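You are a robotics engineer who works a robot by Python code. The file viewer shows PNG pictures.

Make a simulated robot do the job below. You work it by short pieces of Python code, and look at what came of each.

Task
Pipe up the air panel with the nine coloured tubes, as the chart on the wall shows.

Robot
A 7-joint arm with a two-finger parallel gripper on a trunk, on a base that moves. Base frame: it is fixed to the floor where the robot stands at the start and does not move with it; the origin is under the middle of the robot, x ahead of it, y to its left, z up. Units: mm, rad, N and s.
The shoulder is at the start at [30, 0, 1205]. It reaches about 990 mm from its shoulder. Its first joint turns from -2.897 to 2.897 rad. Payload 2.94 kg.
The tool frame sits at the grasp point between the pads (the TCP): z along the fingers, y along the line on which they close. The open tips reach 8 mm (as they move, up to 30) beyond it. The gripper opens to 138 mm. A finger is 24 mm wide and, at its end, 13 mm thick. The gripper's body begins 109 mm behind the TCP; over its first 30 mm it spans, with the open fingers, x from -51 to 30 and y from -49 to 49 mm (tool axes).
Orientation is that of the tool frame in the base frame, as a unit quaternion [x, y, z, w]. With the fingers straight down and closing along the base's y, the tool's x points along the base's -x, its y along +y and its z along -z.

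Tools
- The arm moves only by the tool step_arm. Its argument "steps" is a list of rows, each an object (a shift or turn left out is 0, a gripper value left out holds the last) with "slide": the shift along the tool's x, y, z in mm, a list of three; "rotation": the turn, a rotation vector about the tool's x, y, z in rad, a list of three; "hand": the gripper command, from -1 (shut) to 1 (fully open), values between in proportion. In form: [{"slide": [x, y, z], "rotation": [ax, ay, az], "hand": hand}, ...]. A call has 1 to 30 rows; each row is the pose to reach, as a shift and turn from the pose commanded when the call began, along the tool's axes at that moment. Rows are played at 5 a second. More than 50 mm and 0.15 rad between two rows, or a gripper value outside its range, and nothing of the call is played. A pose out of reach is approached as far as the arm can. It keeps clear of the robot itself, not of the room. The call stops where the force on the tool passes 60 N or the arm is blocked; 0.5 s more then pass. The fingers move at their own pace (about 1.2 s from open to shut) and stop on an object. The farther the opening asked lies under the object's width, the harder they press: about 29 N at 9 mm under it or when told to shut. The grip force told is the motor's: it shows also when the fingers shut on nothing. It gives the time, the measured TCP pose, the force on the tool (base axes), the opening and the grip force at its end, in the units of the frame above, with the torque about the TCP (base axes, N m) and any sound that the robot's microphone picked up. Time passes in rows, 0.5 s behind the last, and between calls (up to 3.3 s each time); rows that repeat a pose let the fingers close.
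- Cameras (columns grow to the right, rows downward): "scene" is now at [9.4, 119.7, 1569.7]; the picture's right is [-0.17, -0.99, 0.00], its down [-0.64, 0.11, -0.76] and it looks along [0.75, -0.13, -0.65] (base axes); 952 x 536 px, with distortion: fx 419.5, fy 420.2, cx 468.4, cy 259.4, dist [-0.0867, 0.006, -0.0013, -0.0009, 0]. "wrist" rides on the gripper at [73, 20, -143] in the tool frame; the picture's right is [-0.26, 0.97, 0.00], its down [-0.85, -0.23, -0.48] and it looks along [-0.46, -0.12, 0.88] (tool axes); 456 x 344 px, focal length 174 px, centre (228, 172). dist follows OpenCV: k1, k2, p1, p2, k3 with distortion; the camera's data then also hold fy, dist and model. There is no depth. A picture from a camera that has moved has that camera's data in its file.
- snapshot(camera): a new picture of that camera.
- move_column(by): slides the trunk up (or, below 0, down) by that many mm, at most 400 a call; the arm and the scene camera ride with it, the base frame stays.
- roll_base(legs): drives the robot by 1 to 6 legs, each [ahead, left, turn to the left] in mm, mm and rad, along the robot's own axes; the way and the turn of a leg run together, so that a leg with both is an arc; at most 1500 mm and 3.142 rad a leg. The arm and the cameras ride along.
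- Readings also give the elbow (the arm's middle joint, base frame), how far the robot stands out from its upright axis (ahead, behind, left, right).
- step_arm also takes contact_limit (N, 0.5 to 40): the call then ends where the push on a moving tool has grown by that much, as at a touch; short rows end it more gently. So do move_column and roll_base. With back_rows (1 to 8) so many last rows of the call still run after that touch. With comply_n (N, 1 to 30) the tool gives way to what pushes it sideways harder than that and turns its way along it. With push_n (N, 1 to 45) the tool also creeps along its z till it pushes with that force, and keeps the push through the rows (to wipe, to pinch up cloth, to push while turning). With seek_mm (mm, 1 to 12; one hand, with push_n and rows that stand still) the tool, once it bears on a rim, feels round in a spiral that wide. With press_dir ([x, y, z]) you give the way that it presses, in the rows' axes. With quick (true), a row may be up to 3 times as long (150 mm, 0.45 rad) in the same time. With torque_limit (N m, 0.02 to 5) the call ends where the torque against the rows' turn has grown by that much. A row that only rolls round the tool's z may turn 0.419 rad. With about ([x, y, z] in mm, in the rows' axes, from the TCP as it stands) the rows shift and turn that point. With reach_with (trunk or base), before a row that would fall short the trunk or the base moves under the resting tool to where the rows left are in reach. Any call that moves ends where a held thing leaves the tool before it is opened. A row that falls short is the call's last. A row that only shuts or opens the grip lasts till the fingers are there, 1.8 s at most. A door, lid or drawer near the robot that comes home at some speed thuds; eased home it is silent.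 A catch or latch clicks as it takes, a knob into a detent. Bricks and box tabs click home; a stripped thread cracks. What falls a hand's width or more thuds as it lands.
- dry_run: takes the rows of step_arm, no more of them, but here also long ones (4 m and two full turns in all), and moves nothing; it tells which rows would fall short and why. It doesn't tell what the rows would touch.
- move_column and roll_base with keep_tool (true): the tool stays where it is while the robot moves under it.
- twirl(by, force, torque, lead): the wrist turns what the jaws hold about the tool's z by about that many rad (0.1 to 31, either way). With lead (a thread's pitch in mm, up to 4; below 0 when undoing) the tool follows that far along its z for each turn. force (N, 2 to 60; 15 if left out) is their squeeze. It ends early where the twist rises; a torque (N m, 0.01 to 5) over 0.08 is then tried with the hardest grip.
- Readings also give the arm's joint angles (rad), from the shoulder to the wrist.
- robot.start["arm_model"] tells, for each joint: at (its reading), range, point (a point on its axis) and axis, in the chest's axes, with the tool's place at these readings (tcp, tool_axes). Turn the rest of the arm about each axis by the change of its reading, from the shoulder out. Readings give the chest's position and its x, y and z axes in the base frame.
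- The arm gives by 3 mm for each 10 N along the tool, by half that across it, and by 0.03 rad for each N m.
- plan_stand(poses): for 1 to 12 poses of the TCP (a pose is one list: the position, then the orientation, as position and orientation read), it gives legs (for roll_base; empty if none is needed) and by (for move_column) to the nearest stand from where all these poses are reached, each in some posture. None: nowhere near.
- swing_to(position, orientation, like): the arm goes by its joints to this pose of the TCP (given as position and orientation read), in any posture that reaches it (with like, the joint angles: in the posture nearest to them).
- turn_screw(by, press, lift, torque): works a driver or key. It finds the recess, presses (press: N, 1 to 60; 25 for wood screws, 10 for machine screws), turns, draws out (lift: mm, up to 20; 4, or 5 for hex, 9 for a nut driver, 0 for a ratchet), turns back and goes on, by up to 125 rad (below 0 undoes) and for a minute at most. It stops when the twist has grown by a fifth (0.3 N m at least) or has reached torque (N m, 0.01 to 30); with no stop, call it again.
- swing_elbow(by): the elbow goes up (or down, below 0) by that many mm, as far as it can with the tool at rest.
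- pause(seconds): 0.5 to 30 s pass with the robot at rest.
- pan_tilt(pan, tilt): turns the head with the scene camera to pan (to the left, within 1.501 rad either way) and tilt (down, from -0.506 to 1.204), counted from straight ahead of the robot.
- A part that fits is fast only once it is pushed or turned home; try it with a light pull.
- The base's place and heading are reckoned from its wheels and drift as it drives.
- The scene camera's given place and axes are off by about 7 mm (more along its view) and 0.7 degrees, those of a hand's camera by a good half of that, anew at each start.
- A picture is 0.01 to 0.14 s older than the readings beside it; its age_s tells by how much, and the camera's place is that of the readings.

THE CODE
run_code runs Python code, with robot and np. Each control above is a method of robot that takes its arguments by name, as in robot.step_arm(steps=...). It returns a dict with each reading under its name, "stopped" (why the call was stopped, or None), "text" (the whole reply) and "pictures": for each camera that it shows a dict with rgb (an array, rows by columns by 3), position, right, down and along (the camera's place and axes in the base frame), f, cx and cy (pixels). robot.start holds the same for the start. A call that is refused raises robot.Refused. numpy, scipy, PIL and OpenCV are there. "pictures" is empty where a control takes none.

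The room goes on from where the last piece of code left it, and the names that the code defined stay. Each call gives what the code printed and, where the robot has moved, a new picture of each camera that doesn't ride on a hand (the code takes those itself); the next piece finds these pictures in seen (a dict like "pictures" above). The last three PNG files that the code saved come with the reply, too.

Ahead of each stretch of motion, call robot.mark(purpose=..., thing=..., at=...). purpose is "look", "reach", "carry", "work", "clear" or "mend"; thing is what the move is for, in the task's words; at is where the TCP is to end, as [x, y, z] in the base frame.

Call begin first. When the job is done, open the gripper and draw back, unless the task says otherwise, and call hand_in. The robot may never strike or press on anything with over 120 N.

Request:
begin()

```text
The code runs in /workdir/runs/start0.
time: 0.0
position: [431.5, -22.8, 1267.6]
orientation: [0.0, 1.0, 0.0, 0.0]
contact_force: [0.5, -0.2, 0.4]
wrist_torque: [0.01, -0.01, 0.02]
grip_width: 138.0
grip_force: 0.1
joint angles: [-0.099, 0.049, -0.162, 1.686, 0.009, 1.408, -0.065]
elbow: [82.7, -0.2, 1561.1]
trunk travel left (down, up): [-425.0, 29.0]
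robot x, y, heading: [-1.6, -3.1, -0.001]
stands out: [483.0, 283.0, 283.0, 283.0]
chest position: [-0.3, -0.6, 1204.9]
chest axes: [[1.0, 0.0, 0.0], [0.0, 1.0, 0.0], [0.0, 0.0, 1.0]]
head pan, tilt: [-0.169, 0.71]
at 0 s; pictures: scene
```

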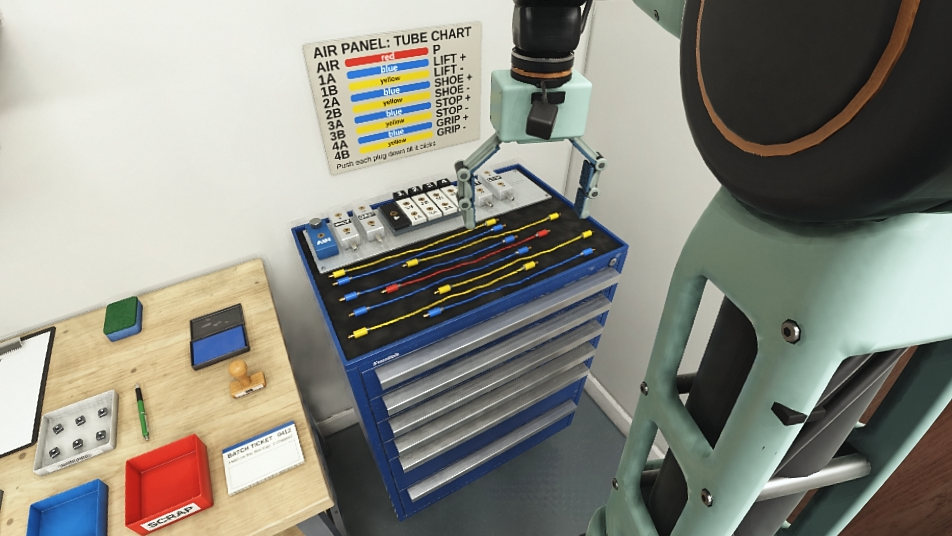

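```python
import numpy as np, cv2
from PIL import Image
s=robot.start
for k,v in s.items():
    if k not in('pictures',): print(k, v)
p=s['pictures']['scene']
print({k:v for k,v in p.items() if k!='rgb'})
im=Image.fromarray(p['rgb'])
im.crop((280,140,640,380)).resize((1440,960),Image.LANCZOS).save('a.png')
im.crop((290,10,500,185)).resize((1050,875),Image.LANCZOS).save('b.png')
w=robot.snapshot(camera='wrist')
print(w.keys())
pw=w['pictures']['wrist']
print({k:v for k,v in pw.items() if k!='rgb'})
Image.fromarray(pw['rgb']).resize((1368,1032),Image.LANCZOS).save('c.png')
```

```text
stopped None
text time: 0.0
position: [431.5, -22.8, 1267.6]
orientation: [0.0, 1.0, 0.0, 0.0]
contact_force: [0.5, -0.2, 0.4]
wrist_torque: [0.01, -0.01, 0.02]
grip_width: 138.0
grip_force: 0.1
joint angles: [-0.099, 0.049, -0.162, 1.686, 0.009, 1.408, -0.065]
elbow: [82.7, -0.2, 1561.1]
trunk travel left (down, up): [-425.0, 29.0]
robot x, y, heading: [-1.6, -3.1, -0.001]
stands out: [483.0, 283.0, 283.0, 283.0]
chest position: [-0.3, -0.6, 1204.9]
chest axes: [[1.0, 0.0, 0.0], [0.0, 1.0, 0.0], [0.0, 0.0, 1.0]]
head pan, tilt: [-0.169, 0.71]
time 0.0
position [431.5, -22.8, 1267.6]
orientation [0.0, 1.0, 0.0, 0.0]
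contact_force [0.5, -0.2, 0.4]
wrist_torque [0.01, -0.01, 0.02]
grip_width 138.0
grip_force 0.1
joint angles [-0.099, 0.049, -0.162, 1.686, 0.009, 1.408, -0.065]
elbow [82.7, -0.2, 1561.1]
trunk travel left (down, up) [-425.0, 29.0]
robot x, y, heading [-1.6, -3.1, -0.001]
stands out [483.0, 283.0, 283.0, 283.0]
chest position [-0.3, -0.6, 1204.9]
chest axes [[1.0, 0.0, 0.0], [0.0, 1.0, 0.0], [0.0, 0.0, 1.0]]
head pan, tilt [-0.169, 0.71]
arm_model {'at': [-0.09896, 0.04887, -0.16284, 1.68564, 0.00803, 1.40778, -0.06493], 'range': [[-2.86234, 2.86234], [-1.46608, 2.05949], [-2.56563, 2.56563], [0.03491, 2.56563], [-2.86234, 2.86234], [-2.00713, 2.00713], [-3.00197, 3.00197]], 'point': [[30.0, 0.0, -140.0], [30.0, 0.0, 0.0], [35.3, 0.5, 107.9], [81.6, -0.5, 357.9], [197.4, -7.7, 373.5], [431.8, -22.9, 334.9], [431.8, -22.9, 264.9]], 'axis': [[0.0, 0.0, -1.0], [-0.0989, 0.9951, 0.0], [0.0486, 0.0048, 0.9988], [0.0636, 0.9979, -0.0079], [0.9847, -0.064, -0.1623], [0.0649, 0.9979, 0.0], [0.0001, 0.0, -1.0]], 'slides': [False, False, False, False, False, False, False], 'tcp': [431.8, -22.9, 62.9], 'tool_axes': [[-1.0, -0.0001, -0.0001], [-0.0001, 1.0, 0.0], [0.0001, 0.0, -1.0]]}
{'position': array([   9.4,  119.7, 1569.7]), 'right': array([-0.1683, -0.9857,  0.    ]), 'down': array([-0.6432,  0.1098, -0.7578]), 'along': array([ 0.747 , -0.1275, -0.6525]), 'f': 419.5, 'cx': 468.4, 'cy': 259.4, 'fy': 420.2, 'dist': array([-0.0867,  0.006 , -0.0013, -0.0009,  0.    ]), 'model': 'radial', 'age_s': 0.051}
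dict_keys(['stopped', 'text', 'taken', 'pictures'])
{'position': array([ 359.2,   -2.7, 1410.7]), 'right': array([ 0.2621,  0.965 , -0.0015]), 'down': array([ 0.8483, -0.2297,  0.4773]), 'along': array([ 0.4603, -0.1264, -0.8788]), 'f': 173.9, 'cx': 228.0, 'cy': 172.0, 'age_s': 0.033}
at 0 s; pictures: a.png, b.png, c.png
```

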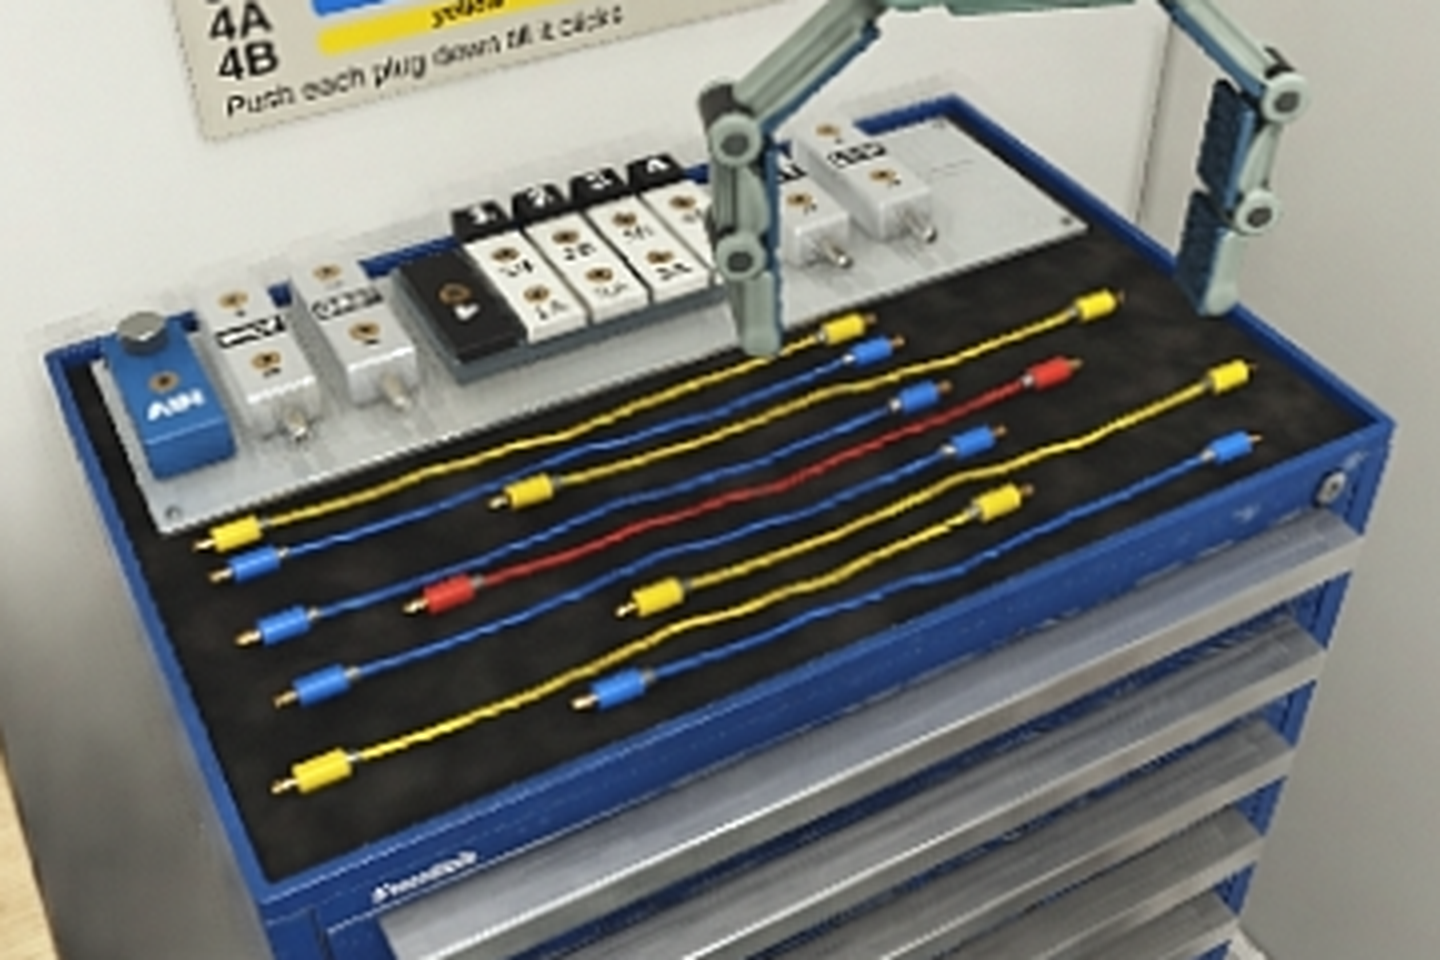

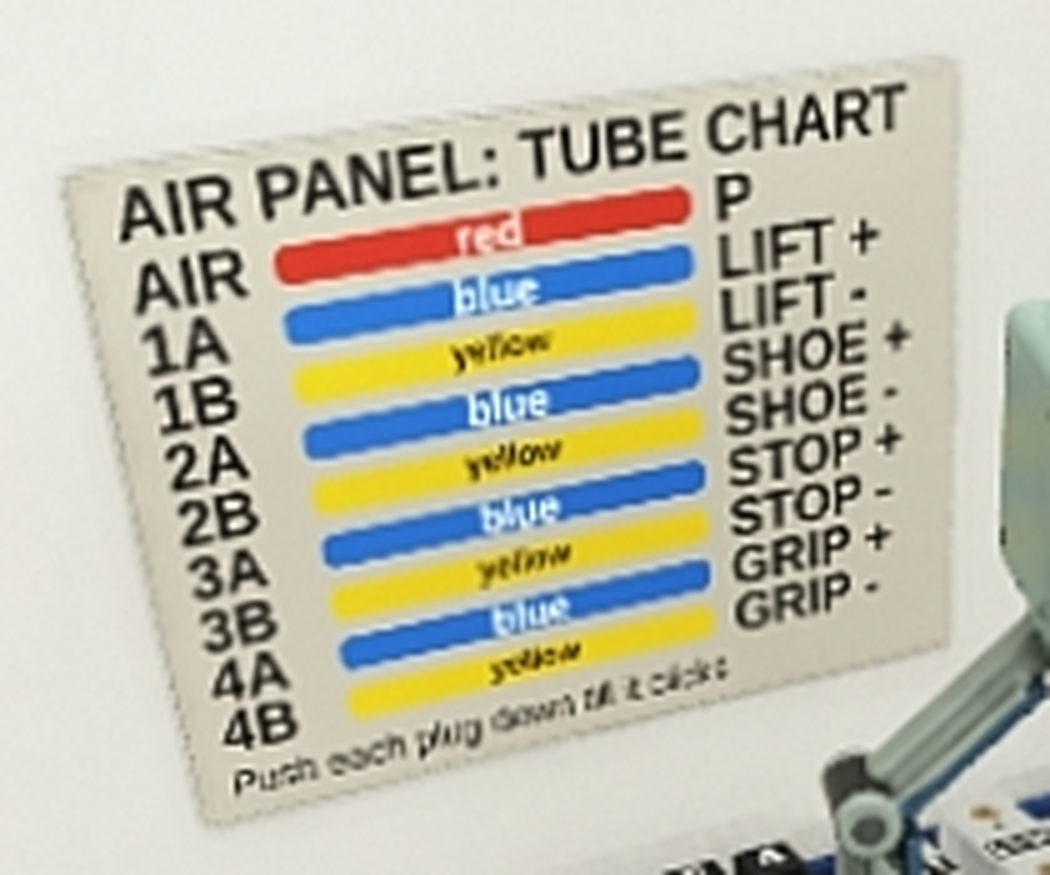

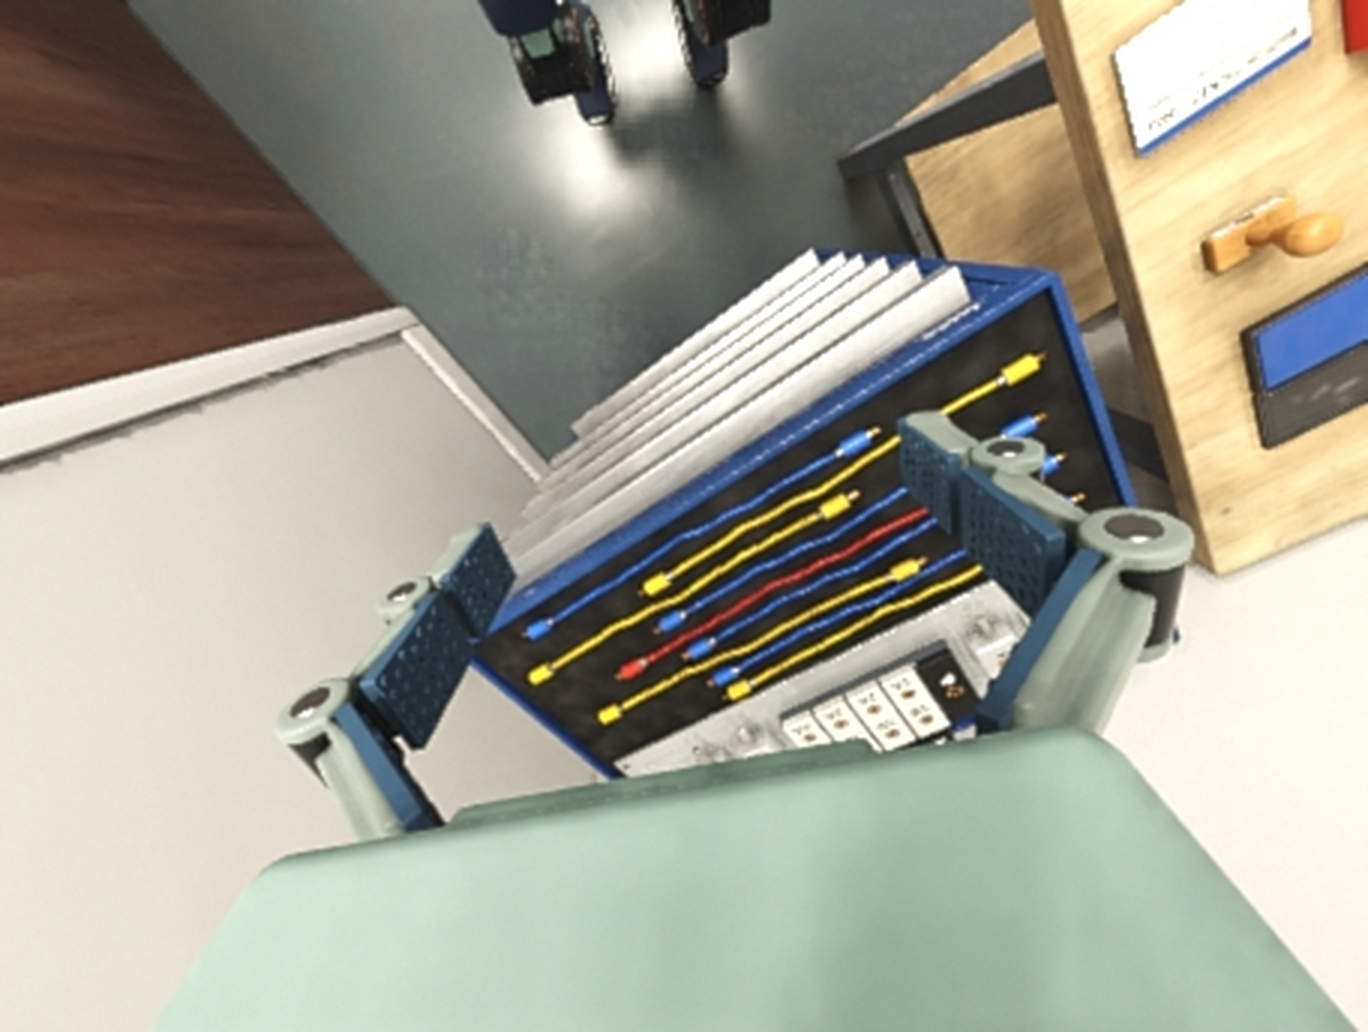

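```python
from scipy.spatial.transform import Rotation as Rot
from scipy.optimize import least_squares
import pickle, time
def camR(p): 
    R=np.array([p['right'],p['down'],p['along']],float).T
    U,_,Vt=np.linalg.svd(R); return U@Vt
def Kd(p):
    K=np.array([[p['f'],0,p['cx']],[0,p.get('fy',p['f']),p['cy']],[0,0,1.]])
    return K,np.array(p.get('dist',np.zeros(5)),float)
def ray(p,uv):
    K,d=Kd(p)
    n=cv2.undistortPointsIter(np.array(uv,float).reshape(-1,1,2),K,d,None,None,(3,50,1e-9)).reshape(-1,2)[0]
    v=camR(p)@np.array([n[0],n[1],1.]); return np.array(p['position'],float),v/np.linalg.norm(v)
def proj(p,X):
    K,d=Kd(p); X=np.atleast_2d(X).astype(float)
    Xc=(X-np.array(p['position']))@camR(p)
    uv,_=cv2.projectPoints(Xc,np.zeros(3),np.zeros(3),K,d); return uv.reshape(-1,2)
def onz(p,uv,z):
    o,v=ray(p,uv); return o+v*(z-o[2])/v[2]
def tri(obs):
    A=np.zeros((3,3));b=np.zeros(3);rs=[ray(p,uv) for p,uv in obs]
    for o,v in rs:
        M=np.eye(3)-np.outer(v,v);A+=M;b+=M@o
    X=np.linalg.solve(A,b)
    return X,[round(float(np.linalg.norm(np.cross(X-o,v))),1) for o,v in rs]
np.set_printoptions(precision=1,suppress=True,linewidth=160)
S0=p;W0=pw
def sa(x,y): return (280+(x+.5)/4-.5,140+(y+.5)/4-.5)
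def wa(x,y): return ((x+.5)/3-.5,(y+.5)/3-.5)
pairs={'y8L':((323,770),(1020,369)),'b9L':((618,690),(856,442)),'b9R':((1232,446),(539,629)),'y7L':((658,596),(835,506)),'y7R':((1229,376),(540,674)),
'y8R':((998,502),(657,583)),'b6R':((973,441),(672,622)),'r5R':((1051,374),(631,667)),'b4R':((919,397),(701,648)),'y3R':((1097,305),(610,713)),'y3L':((530,492),(906,570)),'b2R':((872,352),(724,675)),'y1R':((843,328),(739,690)),
'P':((455,295),(955,689)),'1A':((539,294),(907,689)),'2A':((599,275),(874,708)),'1B':((506,256),(926,716)),'cFL':((270,890),(1057,272)),'cFR':((1392,418),(470,648))}
for k,(a,b) in pairs.items():
    print(k,*tri([(S0,sa(*a)),(W0,wa(*b))]))
```

```text
y8L [522.6 232.7 978.6] [2.4, 2.4]
b9L [550.9  96.2 977.2] [3.5, 3.5]
b9R [ 694.5 -271.4  954.4] [5.7, 5.7]
y7L [607.1  69.8 980.7] [3.4, 3.4]
y7R [ 763.5 -299.2  949.8] [4.8, 4.8]
y8R [ 653.4 -117.9  973.3] [4.8, 4.8]
b6R [ 704.  -117.   975.3] [5.5, 5.5]
r5R [ 757.6 -180.   973. ] [4.9, 4.9]
b4R [739.5 -94.4 983.1] [5.6, 5.6]
y3R [ 829.8 -232.4  966.1] [6.1, 6.1]
y3L [692.1 127.  985.6] [3.5, 3.5]
b2R [781.1 -77.5 986.8] [4.4, 4.4]
y1R [807.  -66.  987.4] [4.2, 4.2]
P [ 828.6  156.3 1021.5] [1.7, 1.7]
1A [ 811.7  108.  1026.5] [0.4, 0.4]
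2A [ 833.    72.7 1022.9] [2.0, 2.0]
1B [ 857.5  124.7 1025.4] [1.1, 1.1]
cFL [453.4 252.2 986.7] [2.3, 2.3]
cFR [ 712.6 -378.1  941.6] [12.4, 12.4]
at 0 s; pictures: none, as the robot has not moved
```

```python
def adj(p,x):
    q=dict(p);R=Rot.from_rotvec(x[3:]).as_matrix()@camR(p)
    q['position']=np.array(p['position'])+x[:3];q['right'],q['down'],q['along']=R.T;return q
keys=[k for k in pairs if k[0] in 'ybr']
def res(x):
    a=adj(S0,x[:6]);b=adj(W0,x[6:12]);r=[]
    for k,(u,v) in pairs.items():
        z=x[12] if k in keys else (x[13] if k[0]!='c' else x[14])
        if k=='2A':continue
        r+=list((onz(a,sa(*u),z)-onz(b,wa(*v),z))[:2]/2.5)
    r+=list(x[:3]/4.5)+list(x[3:6]/0.007)+list(x[6:9]/2.5)+list(x[9:12]/0.004)
    return np.array(r)
o=least_squares(res,np.r_[np.zeros(12),980,1020,985],loss='soft_l1',x_scale=np.r_[[1]*3,[.002]*3,[1]*3,[.002]*3,1,1,1]);x=o.x
print(x[:3],np.degrees(x[3:6]),x[6:9],np.degrees(x[9:12]),x[12:]);print(o.fun)
a=adj(S0,x[:6])
FL,FR,BL,BR=[onz(a,sa(*u),x[14]) for u in[(270,890),(1392,418),(47,355),(958,95)]]
print(FL,FR,BL,BR)
th=np.arctan2((FR-FL)[0],-(FR-FL)[1]);print(np.degrees(th),np.linalg.norm(FR-FL),np.linalg.norm(BL-FL))
Rc=Rot.from_euler('z',th).as_matrix()
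for n,X in zip('FL FR BL BR'.split(),(FL,FR,BL,BR)):print(n,X@Rc)
for k in pairs: print(k,onz(a,sa(*pairs[k][0]),x[12] if k in keys else x[13])@Rc)
for k,u in dict(AIR=(163,381),c1f=(265,360),c1b=(232,300),c2f=(364,331),c2b=(327,272),A2=(599,275),B2=(566,237),A3=(659,257),B3=(625,219),B4=(683,202),c3f=(798,201),c4f=(883,177),c4b=(828,132)).items(): print(k,onz(a,sa(*u),x[13])@Rc)
# floor/wall
for u in [(585,388),(630,440),(325,437)]: print(u,onz(a,u,0)@Rc)
b=adj(W0,x[6:12])
for u in [(412,325),(548,470),(400,305),(130,0),(840,165)]: print(u,onz(b,wa(*u),0)@Rc)
for u in [(262,259),(334,503)]: print('table',onz(a,u,900)@Rc)
print(tri([(a,(262,259)),(b,wa(1218,573))])[0]@Rc)
```

```text
[ 1.1  3.6 -1.7] [-0.  -0.   0.4] [-0.3 -0.9  0.5] [-0. -0. -0.] [965.2 997.3 977.3]
[ 0.4 -0.4  0.  -0.1 -0.  -0.4  0.3 -0.1 -0.2  0.6  0.3  0.1 -0.3 -0.2  0.4  0.4 -0.4 -0.4  0.  -0.2 -0.6 -0.6 -0.3  0.5 -0.7  0.7 -0.3  0.2  2.2  0.5  0.6
  0.4  0.1 -0.1 -0.4 -7.1  0.3  0.8 -0.4 -0.  -0.   1.  -0.1 -0.4  0.2 -0.2 -0.2 -0.2]
[457.4 258.7 977.3] [ 681.5 -355.2  977.3] [868.3 413.4 977.3] [1092.6 -205.7  977.3]
20.05693293374595 653.530263988371 439.04627299469723
FL [518.4  86.2 977.3]
FR [ 518.4 -567.3  977.3]
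BL [957.4  90.6 977.3]
BR [ 955.8 -568.   977.3]
y8L [581.   43.7 965.2]
b9L [559.5 -97.2 965.2]
b9R [ 554.9 -481.1  965.2]
y7L [ 607.4 -143.1  965.2]
y7R [ 605.9 -524.1  965.2]
y8R [ 581.3 -336.6  965.2]
b6R [ 630.9 -354.7  965.2]
r5R [ 659.7 -431.5  965.2]
b4R [ 679.7 -350.4  965.2]
y3R [ 703.2 -500.6  965.2]
y3L [ 713.4 -118.4  965.2]
b2R [ 730.4 -350.1  965.2]
y1R [ 760.1 -347.8  965.2]
P [ 865.4 -138.6  997.3]
1A [ 841.5 -182.9  997.3]
2A [ 842.1 -223.   997.3]
1B [ 889.6 -181.8  997.3]
cFL [502.6  87.1 997.3]
cFR [ 502.6 -544.4  997.3]
AIR [867.9  37.7 997.3]
c1f [858.4 -19.2 997.3]
c1b [927.4 -19.3 997.3]
c2f [857.2 -78.4 997.3]
c2b [927.8 -79.1 997.3]
A2 [ 842.1 -223.   997.3]
B2 [ 891.  -223.1  997.3]
A3 [ 841.9 -263.7  997.3]
B3 [ 891.8 -264.6  997.3]
B4 [ 891.9 -306.3  997.3]
c3f [ 856.5 -371.8  997.3]
c4f [ 855.2 -436.2  997.3]
c4b [ 924.4 -435.7  997.3]
(585, 388) [ 661.1 -802.6    0. ]
(630, 440) [ 389.4 -801.5   -0. ]
(325, 437) [986.9 229.8   0. ]
(412, 325) [  98.3 -820.7    0. ]
(548, 470) [ 600.5 -810.3    0. ]
(400, 305) [  48.6 -808.     0. ]
(130, 0) [-643.2 -799.3   -0. ]
(840, 165) [425.9 233.9   0. ]
table [981.6 180.  900. ]
table [340.7 180.1 900. ]
[980.6 180.1 902.9]
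at 0 s; pictures: none, as the robot has not moved
```

```python
tgt=Rc@np.array([120,-235,0.])
d=tgt[:2]-np.array([-1.6,-3.1]);tt=th+0.001
c,s_=np.cos(-tt/2),np.sin(-tt/2)
leg=np.array([[c,-s_],[s_,c]])@d/(np.sin(tt/2)/(tt/2))
print(leg,tt)
robot.mark(purpose='reach',thing='the tubes on the cabinet',at=list(map(float,Rc@np.array([120+433,-235-20,1267.]))))
r=robot.roll_base(legs=[[float(leg[0]),float(leg[1]),float(tt)]])
print(r['text'])
LOG=[]
def snap(cam,r=None,tag=''):
    q=robot.snapshot(camera=cam)['pictures'][cam]
    q=dict(q);q['cam']=cam;q['tag']=tag
    if r is not None: q['tcp']=np.array(r['position']);q['quat']=np.array(r['orientation'])
    LOG.append(q);return q
S1=snap('scene',r);W1=snap('wrist',r)
def show(p,name,box=None,k=3):
    im=Image.fromarray(p['rgb'] if isinstance(p,dict) else p)
    if box: im=im.crop(box)
    im.resize((int(im.width*k),int(im.height*k)),Image.LANCZOS).save(name)
show(W1,'w.png')
print({k:v for k,v in S1.items() if k!='rgb'})
```

```text
[ 161.9 -208.9] 0.35105951754555254
time: 2.7
position: [608.5, -45.1, 1268.6]
orientation: [-0.177, 0.984, 0.0, -0.001]
contact_force: [-0.2, -0.1, 0.4]
wrist_torque: [0.03, 0.0, 0.0]
grip_width: 138.0
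grip_force: 0.0
joint angles: [-0.099, 0.049, -0.162, 1.686, 0.009, 1.408, -0.065]
elbow: [270.6, -146.5, 1561.5]
trunk travel left (down, up): [-425.0, 29.0]
robot x, y, heading: [192.3, -172.0, 0.359]
stands out: [483.0, 283.0, 283.0, 283.0]
chest position: [195.3, -174.4, 1204.7]
chest axes: [[0.9377, 0.3474, -0.0002], [-0.3474, 0.9377, 0.0002], [0.0002, -0.0001, 1.0]]
head pan, tilt: [-0.169, 0.71]
{'position': array([ 162.2,  -58.8, 1569.7]), 'right': array([ 0.2, -1. , -0. ]), 'down': array([-0.6, -0.1, -0.8]), 'along': array([ 0.7,  0.1, -0.7]), 'f': 419.5, 'cx': 468.4, 'cy': 259.4, 'fy': 420.2, 'dist': array([-0.1,  0. , -0. , -0. ,  0. ]), 'model': 'radial', 'age_s': 0.048, 'cam': 'scene', 'tag': '', 'tcp': array([ 608.5,  -45.1, 1268.6]), 'quat': array([-0.2,  1. ,  0. , -0. ])}
at 3 s; pictures: scene, w.png
```

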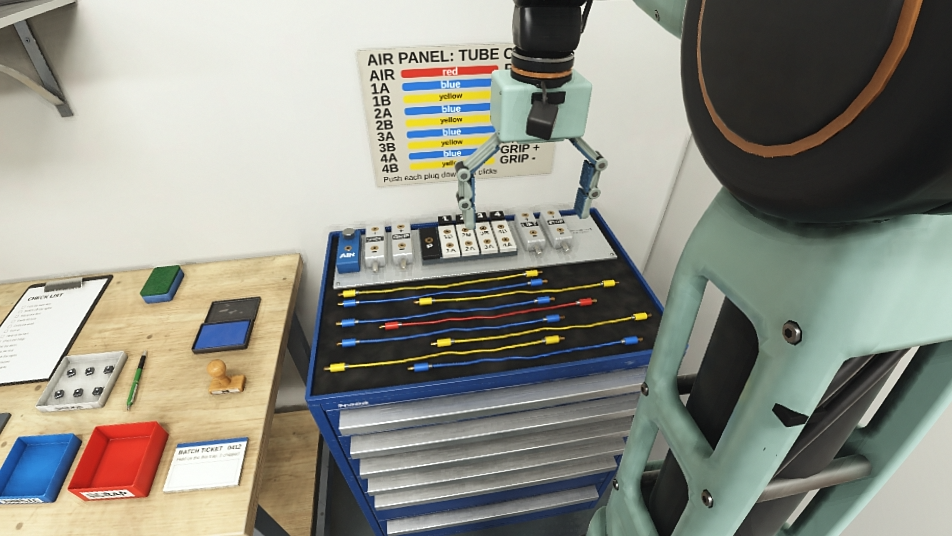

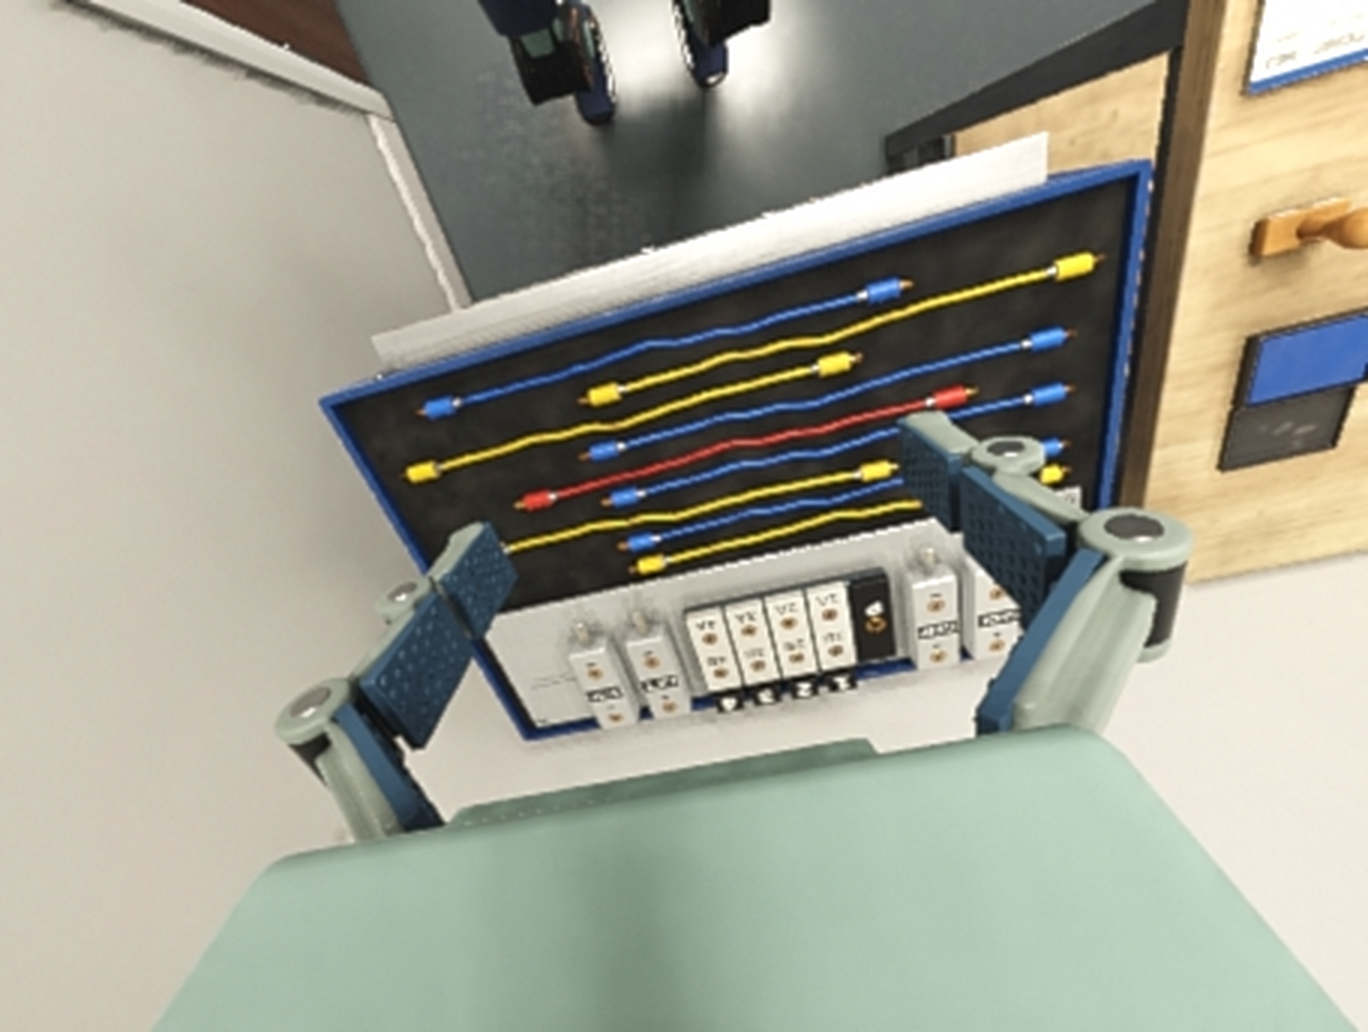

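```python
show(S1,'a.png',(325,200,585,290),6)
Image.fromarray(W1['rgb']).crop((175,170,350,250)).rotate(180).resize((1400,640),Image.BICUBIC).save('b.png')
show(S1,'c.png',(315,255,665,385),4.5)
```

```text
at 3 s; pictures: a.png, b.png, c.png
```

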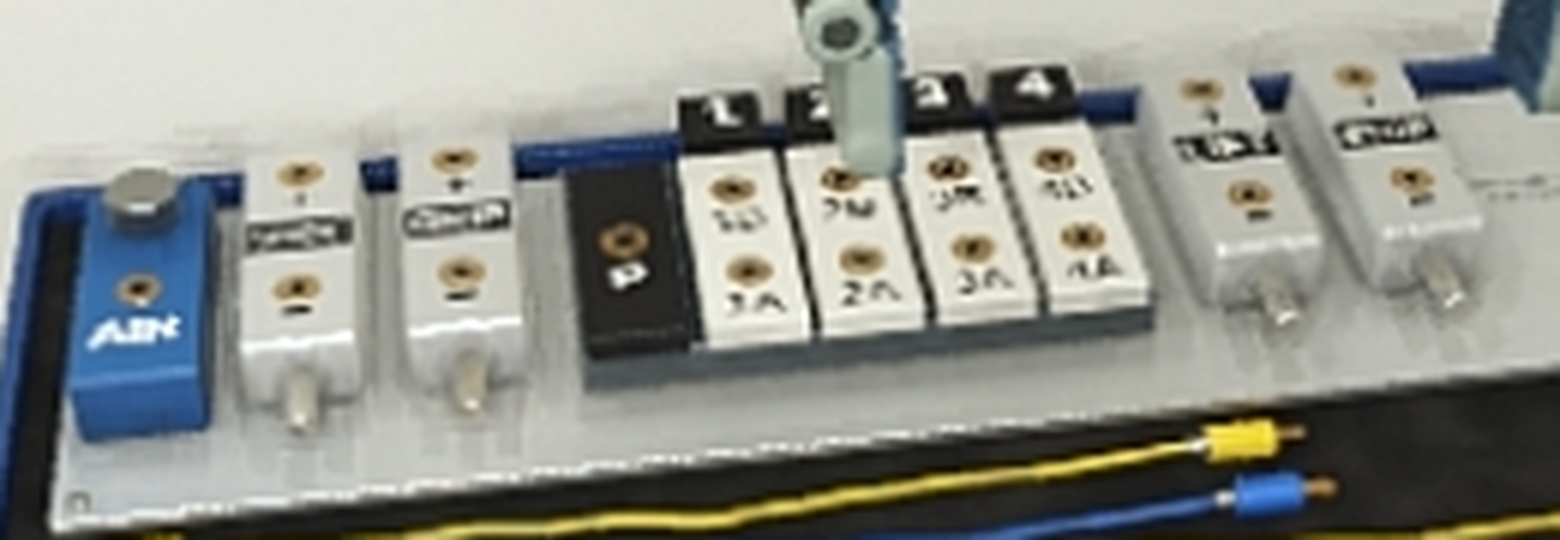

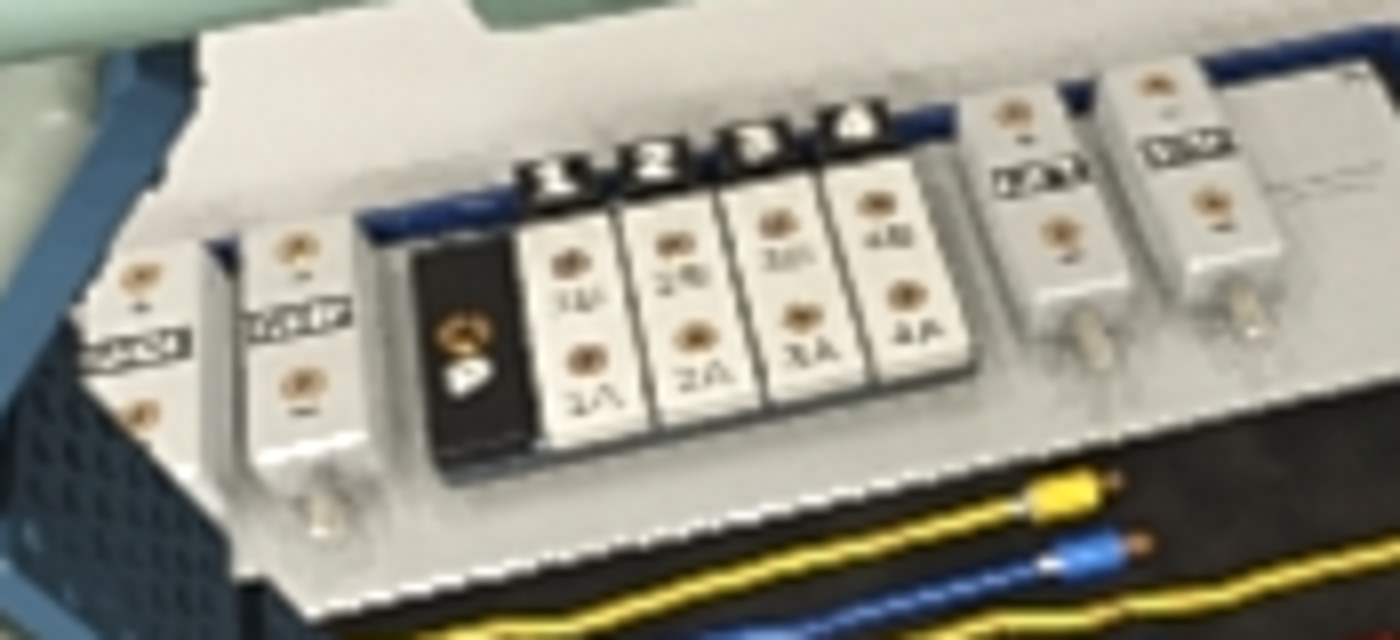

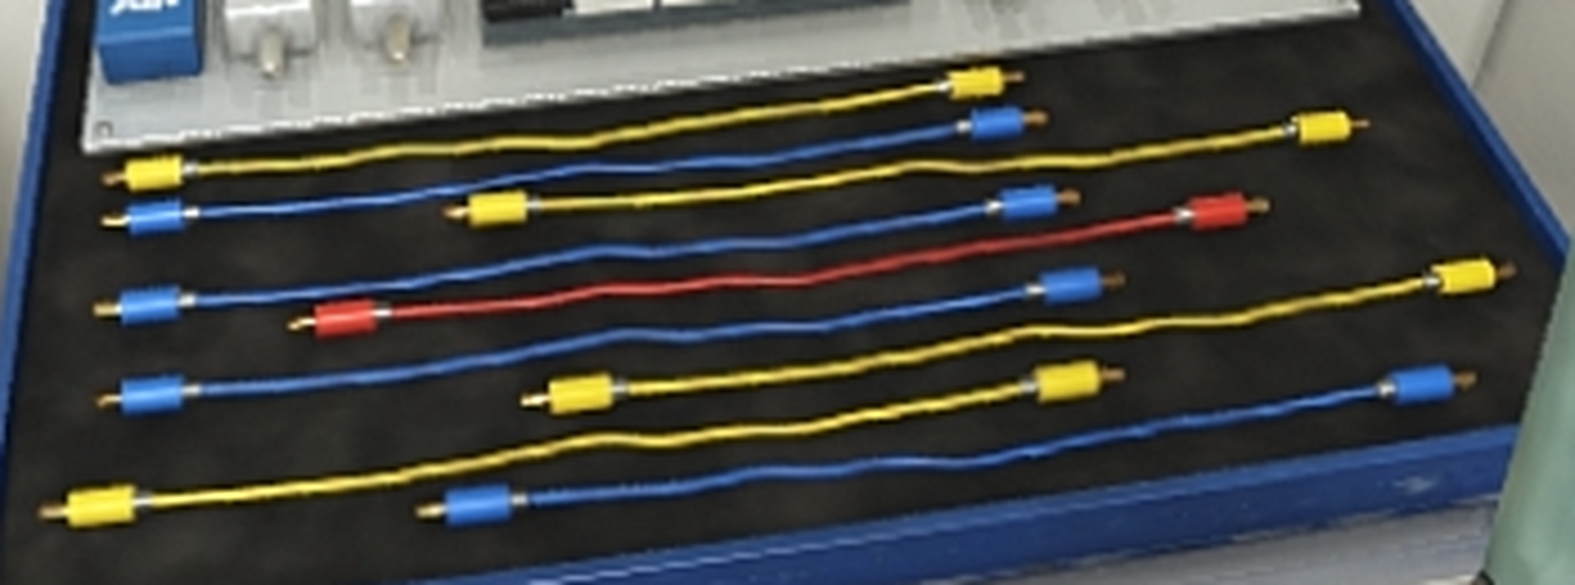

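```python
th=0.35
Rc=Rot.from_euler('z',th).as_matrix()
def cab(p):
    q=dict(p)
    for k in('position','right','down','along'): q[k]=np.array(p[k],float)@Rc
    return q
SOCK={'AIR':(868,38),'SHOE-':(858,-19),'SHOE+':(927,-19),'GRIP-':(857,-78),'GRIP+':(928,-79),'P':(865,-139),'1A':(842,-183),'1B':(890,-182),'2A':(842,-223),'2B':(891,-223),'3A':(842,-264),'3B':(891,-264),'4A':(842,-306),'4B':(892,-306),'LIFT-':(856,-372),'LIFT+':(925,-372),'STOP-':(855,-436),'STOP+':(924,-436)}
def brass(p,uv,rad):
    im=p['rgb'].astype(float);uv=np.array(uv,float)
    H,Wd=im.shape[:2]
    for it in range(6):
        x0,y0=int(round(uv[0])),int(round(uv[1]));n=int(rad+2)
        if x0-n<0 or y0-n<0 or x0+n>=Wd or y0+n>=H: return None
        t=im[y0-n:y0+n+1,x0-n:x0+n+1];yy,xx=np.mgrid[y0-n:y0+n+1,x0-n:x0+n+1]
        w=(t[...,0]-t[...,2]); w=np.clip(w-np.median(w[[0,-1],:])-8,0,45)
        w=w*(np.hypot(xx-uv[0],yy-uv[1])<=rad)
        if w.sum()<30:return None
        uv=np.array([(w*xx).sum(),(w*yy).sum()])/w.sum()
    return uv
def colw(im,c):
    R,G,B=[im[...,i].astype(float) for i in range(3)]
    return {'y':np.minimum(R,G)-B,'b':B-R,'r':R-np.maximum(G,B)}[c]
def body(p,uv,c,rad,thick):
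    k=6;x0,y0=int(round(uv[0])),int(round(uv[1]));n=int(rad)
    t=p['rgb'][y0-n:y0+n+1,x0-n:x0+n+1]
    w=cv2.resize(colw(t,c),None,fx=k,fy=k,interpolation=cv2.INTER_CUBIC)
    m=(w>0.5*np.percentile(w,98)).astype(np.uint8)
    e=int(thick*k)|1
    m=cv2.morphologyEx(m,cv2.MORPH_OPEN,cv2.getStructuringElement(cv2.MORPH_ELLIPSE,(e,e)))
    nl,lab,st,ce=cv2.connectedComponentsWithStats(m)
    if nl<2:return None
    ce=(ce[1:]+.5)/k-.5+[x0-n,y0-n];i=np.argmin(np.linalg.norm(ce-uv,axis=1));return ce[i]
def s1a(x,y): return (325+(x+.5)/6-.5,200+(y+.5)/6-.5)
def s1c(x,y): return (315+(x+.5)/4.5-.5,255+(y+.5)/4.5-.5)
IM={'S0':cab(S0),'W0':cab(W0),'S1':cab(S1),'W1':cab(W1)}
OBS=[]
def addS(n,d,f,rad):
    for k,u in d.items():
        uv=brass(IM[n],f(*u),rad)
        if uv is not None: OBS.append((n,k,uv))
def addP(n,d,f,rad,thick):
    for k,u in d.items():
        uv=body(IM[n],np.array(f(*u)),k[0],rad,thick)
        if uv is not None: OBS.append((n,k,uv))
addS('S1',{'AIR':(140,290),'SHOE-':(295,289),'SHOE+':(300,174),'GRIP-':(462,272),'GRIP+':(455,160),'P':(623,241),'1A':(748,271),'1B':(732,189),'2A':(862,259),'3A':(973,247),'3B':(947,169),'4A':(1082,236),'4B':(1053,159),'LIFT-':(1248,193),'LIFT+':(1202,89),'STOP-':(1411,178),'STOP+':(1355,76)},s1a,4.5)
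addS('S0',{'AIR':(163,381),'SHOE-':(265,360),'SHOE+':(232,300),'GRIP-':(364,331),'GRIP+':(327,272),'P':(455,295),'1A':(539,294),'1B':(506,256),'2A':(599,275),'2B':(566,237),'3A':(659,257),'3B':(625,219),'4B':(683,202),'LIFT-':(798,201),'STOP-':(883,177),'STOP+':(828,132)},sa,4.5)
def w1b(x,y): return (349-((x+.5)/8-.5),249-((y+.5)/8-.5))
addS('W1',{'SHOE+':(140,276),'GRIP-':(302,384),'GRIP+':(296,249),'P':(463,335),'1A':(586,359),'1B':(571,264),'2A':(695,337),'2B':(674,244),'3A':(802,317),'3B':(776,223),'4A':(906,296),'4B':(876,204),'LIFT-':(1061,234),'LIFT+':(1012,113),'STOP-':(1213,203),'STOP+':(1155,85)},w1b,4)
addP('S1',{'y1L':(154,173),'y1R':(975,81),'b2L':(155,217),'b2R':(998,123),'y3L':(498,208),'y3R':(1322,127),'b4L':(150,305),'b4R':(1028,202),'r5L':(346,317),'r5R':(1218,211),'b6L':(152,395),'b6R':(1070,286),'y7L':(582,394),'y7R':(1466,276),'y8L':(102,506),'y8R':(1068,381),'b9L':(478,505),'b9R':(1423,384)},s1c,11,4.5)
addP('W1',{'y8L':(1076,265),'b9L':(885,290),'b9R':(440,407),'y8R':(604,394),'y7L':(835,364),'y7R':(421,472),'b6L':(1048,338),'b6R':(604,450),'r5L':(951,397),'r5R':(539,499),'b4L':(1049,393),'b4R':(626,496),'y3L':(875,471),'b2R':(640,543),'y1R':(650,565)},wa,10,4)
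addP('S0',{**{k:v[0] for k,v in pairs.items() if k in keys},'y1L':(234,535),'b2L':(254,565),'b4L':(285,624),'r5L':(448,595),'b6L':(322,686)},sa,10,4.5)
addP('W0',{k:v[1] for k,v in pairs.items() if k in keys},wa,9,3.5)
def camcorr(p,x):
    q=dict(p);R=camR(p)
    q['position']=p['position']+R@x[:3];R=R@Rot.from_rotvec(x[3:6]).as_matrix()
    q['right'],q['down'],q['along']=R.T;return q
def basecorr(p,x):
    q=dict(p);Rz=Rot.from_euler('z',x[2]).as_matrix()
    for k in('right','down','along'):q[k]=Rz@p[k]
    q['position']=Rz@p['position']+[x[0],x[1],0];return q
PT={k:np.array([*v,997.]) for k,v in SOCK.items()}
for n,k,uv in OBS:
    if n=='S1' and k not in PT: PT[k]=onz(IM[n],uv,965)
CAL={'S':np.zeros(6),'W':np.zeros(6),'B':np.zeros(3)}
def getcam(n,cal=None):
    cal=cal or CAL
    p=camcorr(IM[n],cal[n[0]])
    if n in('S0','W0'):p=basecorr(p,cal['B'])
    return p
def BA(verbose=True):
    names=list(PT);ims=[n for n in IM if any(o[0]==n for o in OBS)]
    grp={n:([names.index(o[1]) for o in OBS if o[0]==n],np.array([o[2] for o in OBS if o[0]==n])) for n in ims}
    isP=np.array([k[0] in 'ybr' for k in names])
    def un(x): return {'S':x[:6],'W':x[6:12],'B':x[12:15]},x[15:15+3*len(names)].reshape(-1,3),x[15+3*len(names):].reshape(-1,6)
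    def f(x,det=False):
        cal,P,E=un(x);r=[];D={}
        for j,n in enumerate(ims):
            e=proj(camcorr(getcam(n,cal),E[j]),P[grp[n][0]])-grp[n][1];D[n]=e;r.append(e.ravel()/0.3)
        if det:return D
        r+=[x[:3]/5,x[3:6]/.008,x[6:9]/3,x[9:12]/.005,x[12:14]/8,x[14:15]/.015,(P[isP,2]-P[isP,2].mean())/.3,(E/np.array([.4,.4,.4,.001,.001,.001])).ravel()]
        for g in (['1A','1B','2A','2B','3A','3B','4A','4B'],[k for k in SOCK if k[-1] in '+-']):
            z=P[[names.index(k) for k in g],2];r.append((z-z.mean())/.2)
        return np.concatenate(r)
    x0=np.r_[CAL['S'],CAL['W'],CAL['B'],np.array([PT[k] for k in names]).ravel(),np.zeros(6*len(ims))]
    sc=np.r_[[1]*3,[.002]*3,[1]*3,[.002]*3,1,1,.002,np.ones(3*len(names)),np.tile([1,1,1,.002,.002,.002],len(ims))]
    o=least_squares(f,x0,x_scale=sc,loss='soft_l1',max_nfev=25)
    cal,P,E=un(o.x);CAL.update(cal)
    for k,X in zip(names,P):PT[k]=X
    D=f(o.x,True)
    sd=np.sqrt(np.diag(np.linalg.inv(o.jac.T@o.jac)))
    print('S',cal['S'][:3],cal['S'][3:]*1000,'W',cal['W'][:3],cal['W'][3:]*1000,'sdW',sd[6:9],sd[9:12]*1000,'B',cal['B']*[1,1,1000])
    print({n:round(float(np.sqrt((e**2).mean())),2) for n,e in D.items()})
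    if verbose:
        for i,k in enumerate(names):print(k,PT[k],sd[15+3*i:18+3*i])
    return D,E
t=time.time();D,E=BA();print(time.time()-t)
```

```text
S [-3.4  0.9  0.9] [-0.8 -1.6 -6.6] W [-1.1  0.1 -0.5] [ 0.  -5.4 -1.5] sdW [3.  2.8 2.9] [2.8 3.9 4.3] B [1.5 4.  1.2]
{'S0': 0.07, 'W0': 0.12, 'S1': 0.08, 'W1': 0.11}
AIR [871.6  39.1 991.6] [8.2 5.2 7.7]
SHOE- [863.3 -18.3 991.4] [7.6 4.7 7.3]
SHOE+ [933.  -18.6 991.4] [8.5 4.8 7.3]
GRIP- [863.2 -78.1 991.4] [7.5 4.3 7.3]
GRIP+ [933.2 -78.1 991.4] [8.5 4.5 7.3]
P [ 871.  -138.   992.1] [7.8 4.  7.4]
1A [ 847.7 -182.1  990.9] [7.3 3.9 7.3]
1B [ 897.6 -182.2  990.9] [8.  4.  7.3]
2A [ 848.3 -223.8  990.9] [7.3 3.9 7.3]
2B [ 896.7 -223.9  990.9] [8.  4.1 7.3]
3A [ 848.3 -265.4  990.9] [7.3 4.  7.3]
3B [ 898.1 -266.1  990.9] [8.  4.2 7.3]
4A [ 848.4 -307.5  990.9] [7.3 4.3 7.3]
4B [ 897.9 -307.8  990.9] [8.  4.4 7.3]
LIFT- [ 864.1 -375.8  991.4] [7.5 4.8 7.3]
LIFT+ [ 934.1 -375.7  991.4] [8.5 5.  7.3]
STOP- [ 864.2 -440.5  991.4] [7.6 5.4 7.3]
STOP+ [ 934.8 -440.2  991.4] [8.6 5.6 7.3]
y1L [757.3  35.6 965.6] [6.2 4.9 7.5]
y1R [ 758.9 -347.   965.6] [6.1 4.3 7.5]
b2L [729.7  33.  965.6] [5.9 4.9 7.5]
b2R [ 730.5 -347.9  965.6] [5.8 4.3 7.5]
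y3L [ 712.3 -115.9  965.7] [5.5 3.7 7.5]
y3R [ 703.6 -498.8  965.6] [5.6 5.7 7.5]
b4L [678.5  33.2 965.6] [5.2 4.8 7.5]
b4R [ 679.2 -348.1  965.6] [5.1 4.2 7.5]
r5L [659.4 -47.7 965.6] [4.9 4.  7.5]
r5R [ 660.5 -430.8  965.6] [5.  4.9 7.5]
b6L [630.4  29.5 965.7] [4.7 4.7 7.5]
b6R [ 629.6 -352.3  965.6] [4.6 4.1 7.5]
y7L [ 605.7 -140.1  965.6] [4.3 3.4 7.5]
y7R [ 606.1 -523.4  965.6] [4.5 5.9 7.5]
y8L [579.2  47.  965.7] [4.2 4.8 7.5]
y8R [ 580.8 -335.7  965.6] [4.  3.9 7.5]
b9L [558.9 -96.1 965.6] [3.8 3.6 7.5]
b9R [ 554.4 -478.4  965.6] [4.  5.3 7.5]
3.9458200931549072
at 3 s; pictures: none, as the robot has not moved
```

```python
from scipy.spatial.transform import Slerp
ST={'r':r,'hand':1.0}
def pose(r=None):
    r=r or ST['r']
    return np.array(r['position'])@Rc, Rc.T@Rot.from_quat(r['orientation']).as_matrix()
def tobase(X): return [float(v) for v in Rc@np.array(X,float)]
def mark(purpose,thing,X): robot.mark(purpose=purpose,thing=thing,at=tobase(X))
def hcmd(w): return float(np.clip(-1+2*w/138.,-1,1))
def brief(r):
    p,R=pose(r)
    extra=[l for l in r['text'].split('\n') if not any(l.startswith(k) for k in('time','position','orientation','contact_force','wrist_torque','grip_','joint ang','elbow','trunk tr','robot x','stands','chest','head pan'))]
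    print('t',r['time'],'p',p,'F',np.array(r['contact_force'])@Rc,'grip',r['grip_width'],r['grip_force'],'j',r['joint angles'],'stop',r['stopped'],extra)
def look(name,cam='wrist'):
    q=snap(cam,ST['r'],name);IM[name]=cab(q);IM[name]['pose']=pose();IM[name]['gw']=ST['r']['grip_width'];return IM[name]
mark('reach','the first yellow tube',pose()[0]-[0,0,190])
r=robot.move_column(by=-190);ST['r']=r;brief(r)
look('W2');look('S2','scene')
show(IM['W2'],'w.png');show(IM['S2'],'a.png',(325,90,625,200),5)
```

```text
t 5.6 p [ 555.5 -251.2 1078. ] F [0.  0.3 0.6] grip 138.0 0.1 j [-0.113, 0.049, -0.178, 1.686, 0.009, 1.407, -0.066] stop None []
at 6 s; pictures: scene, w.png, a.png
```

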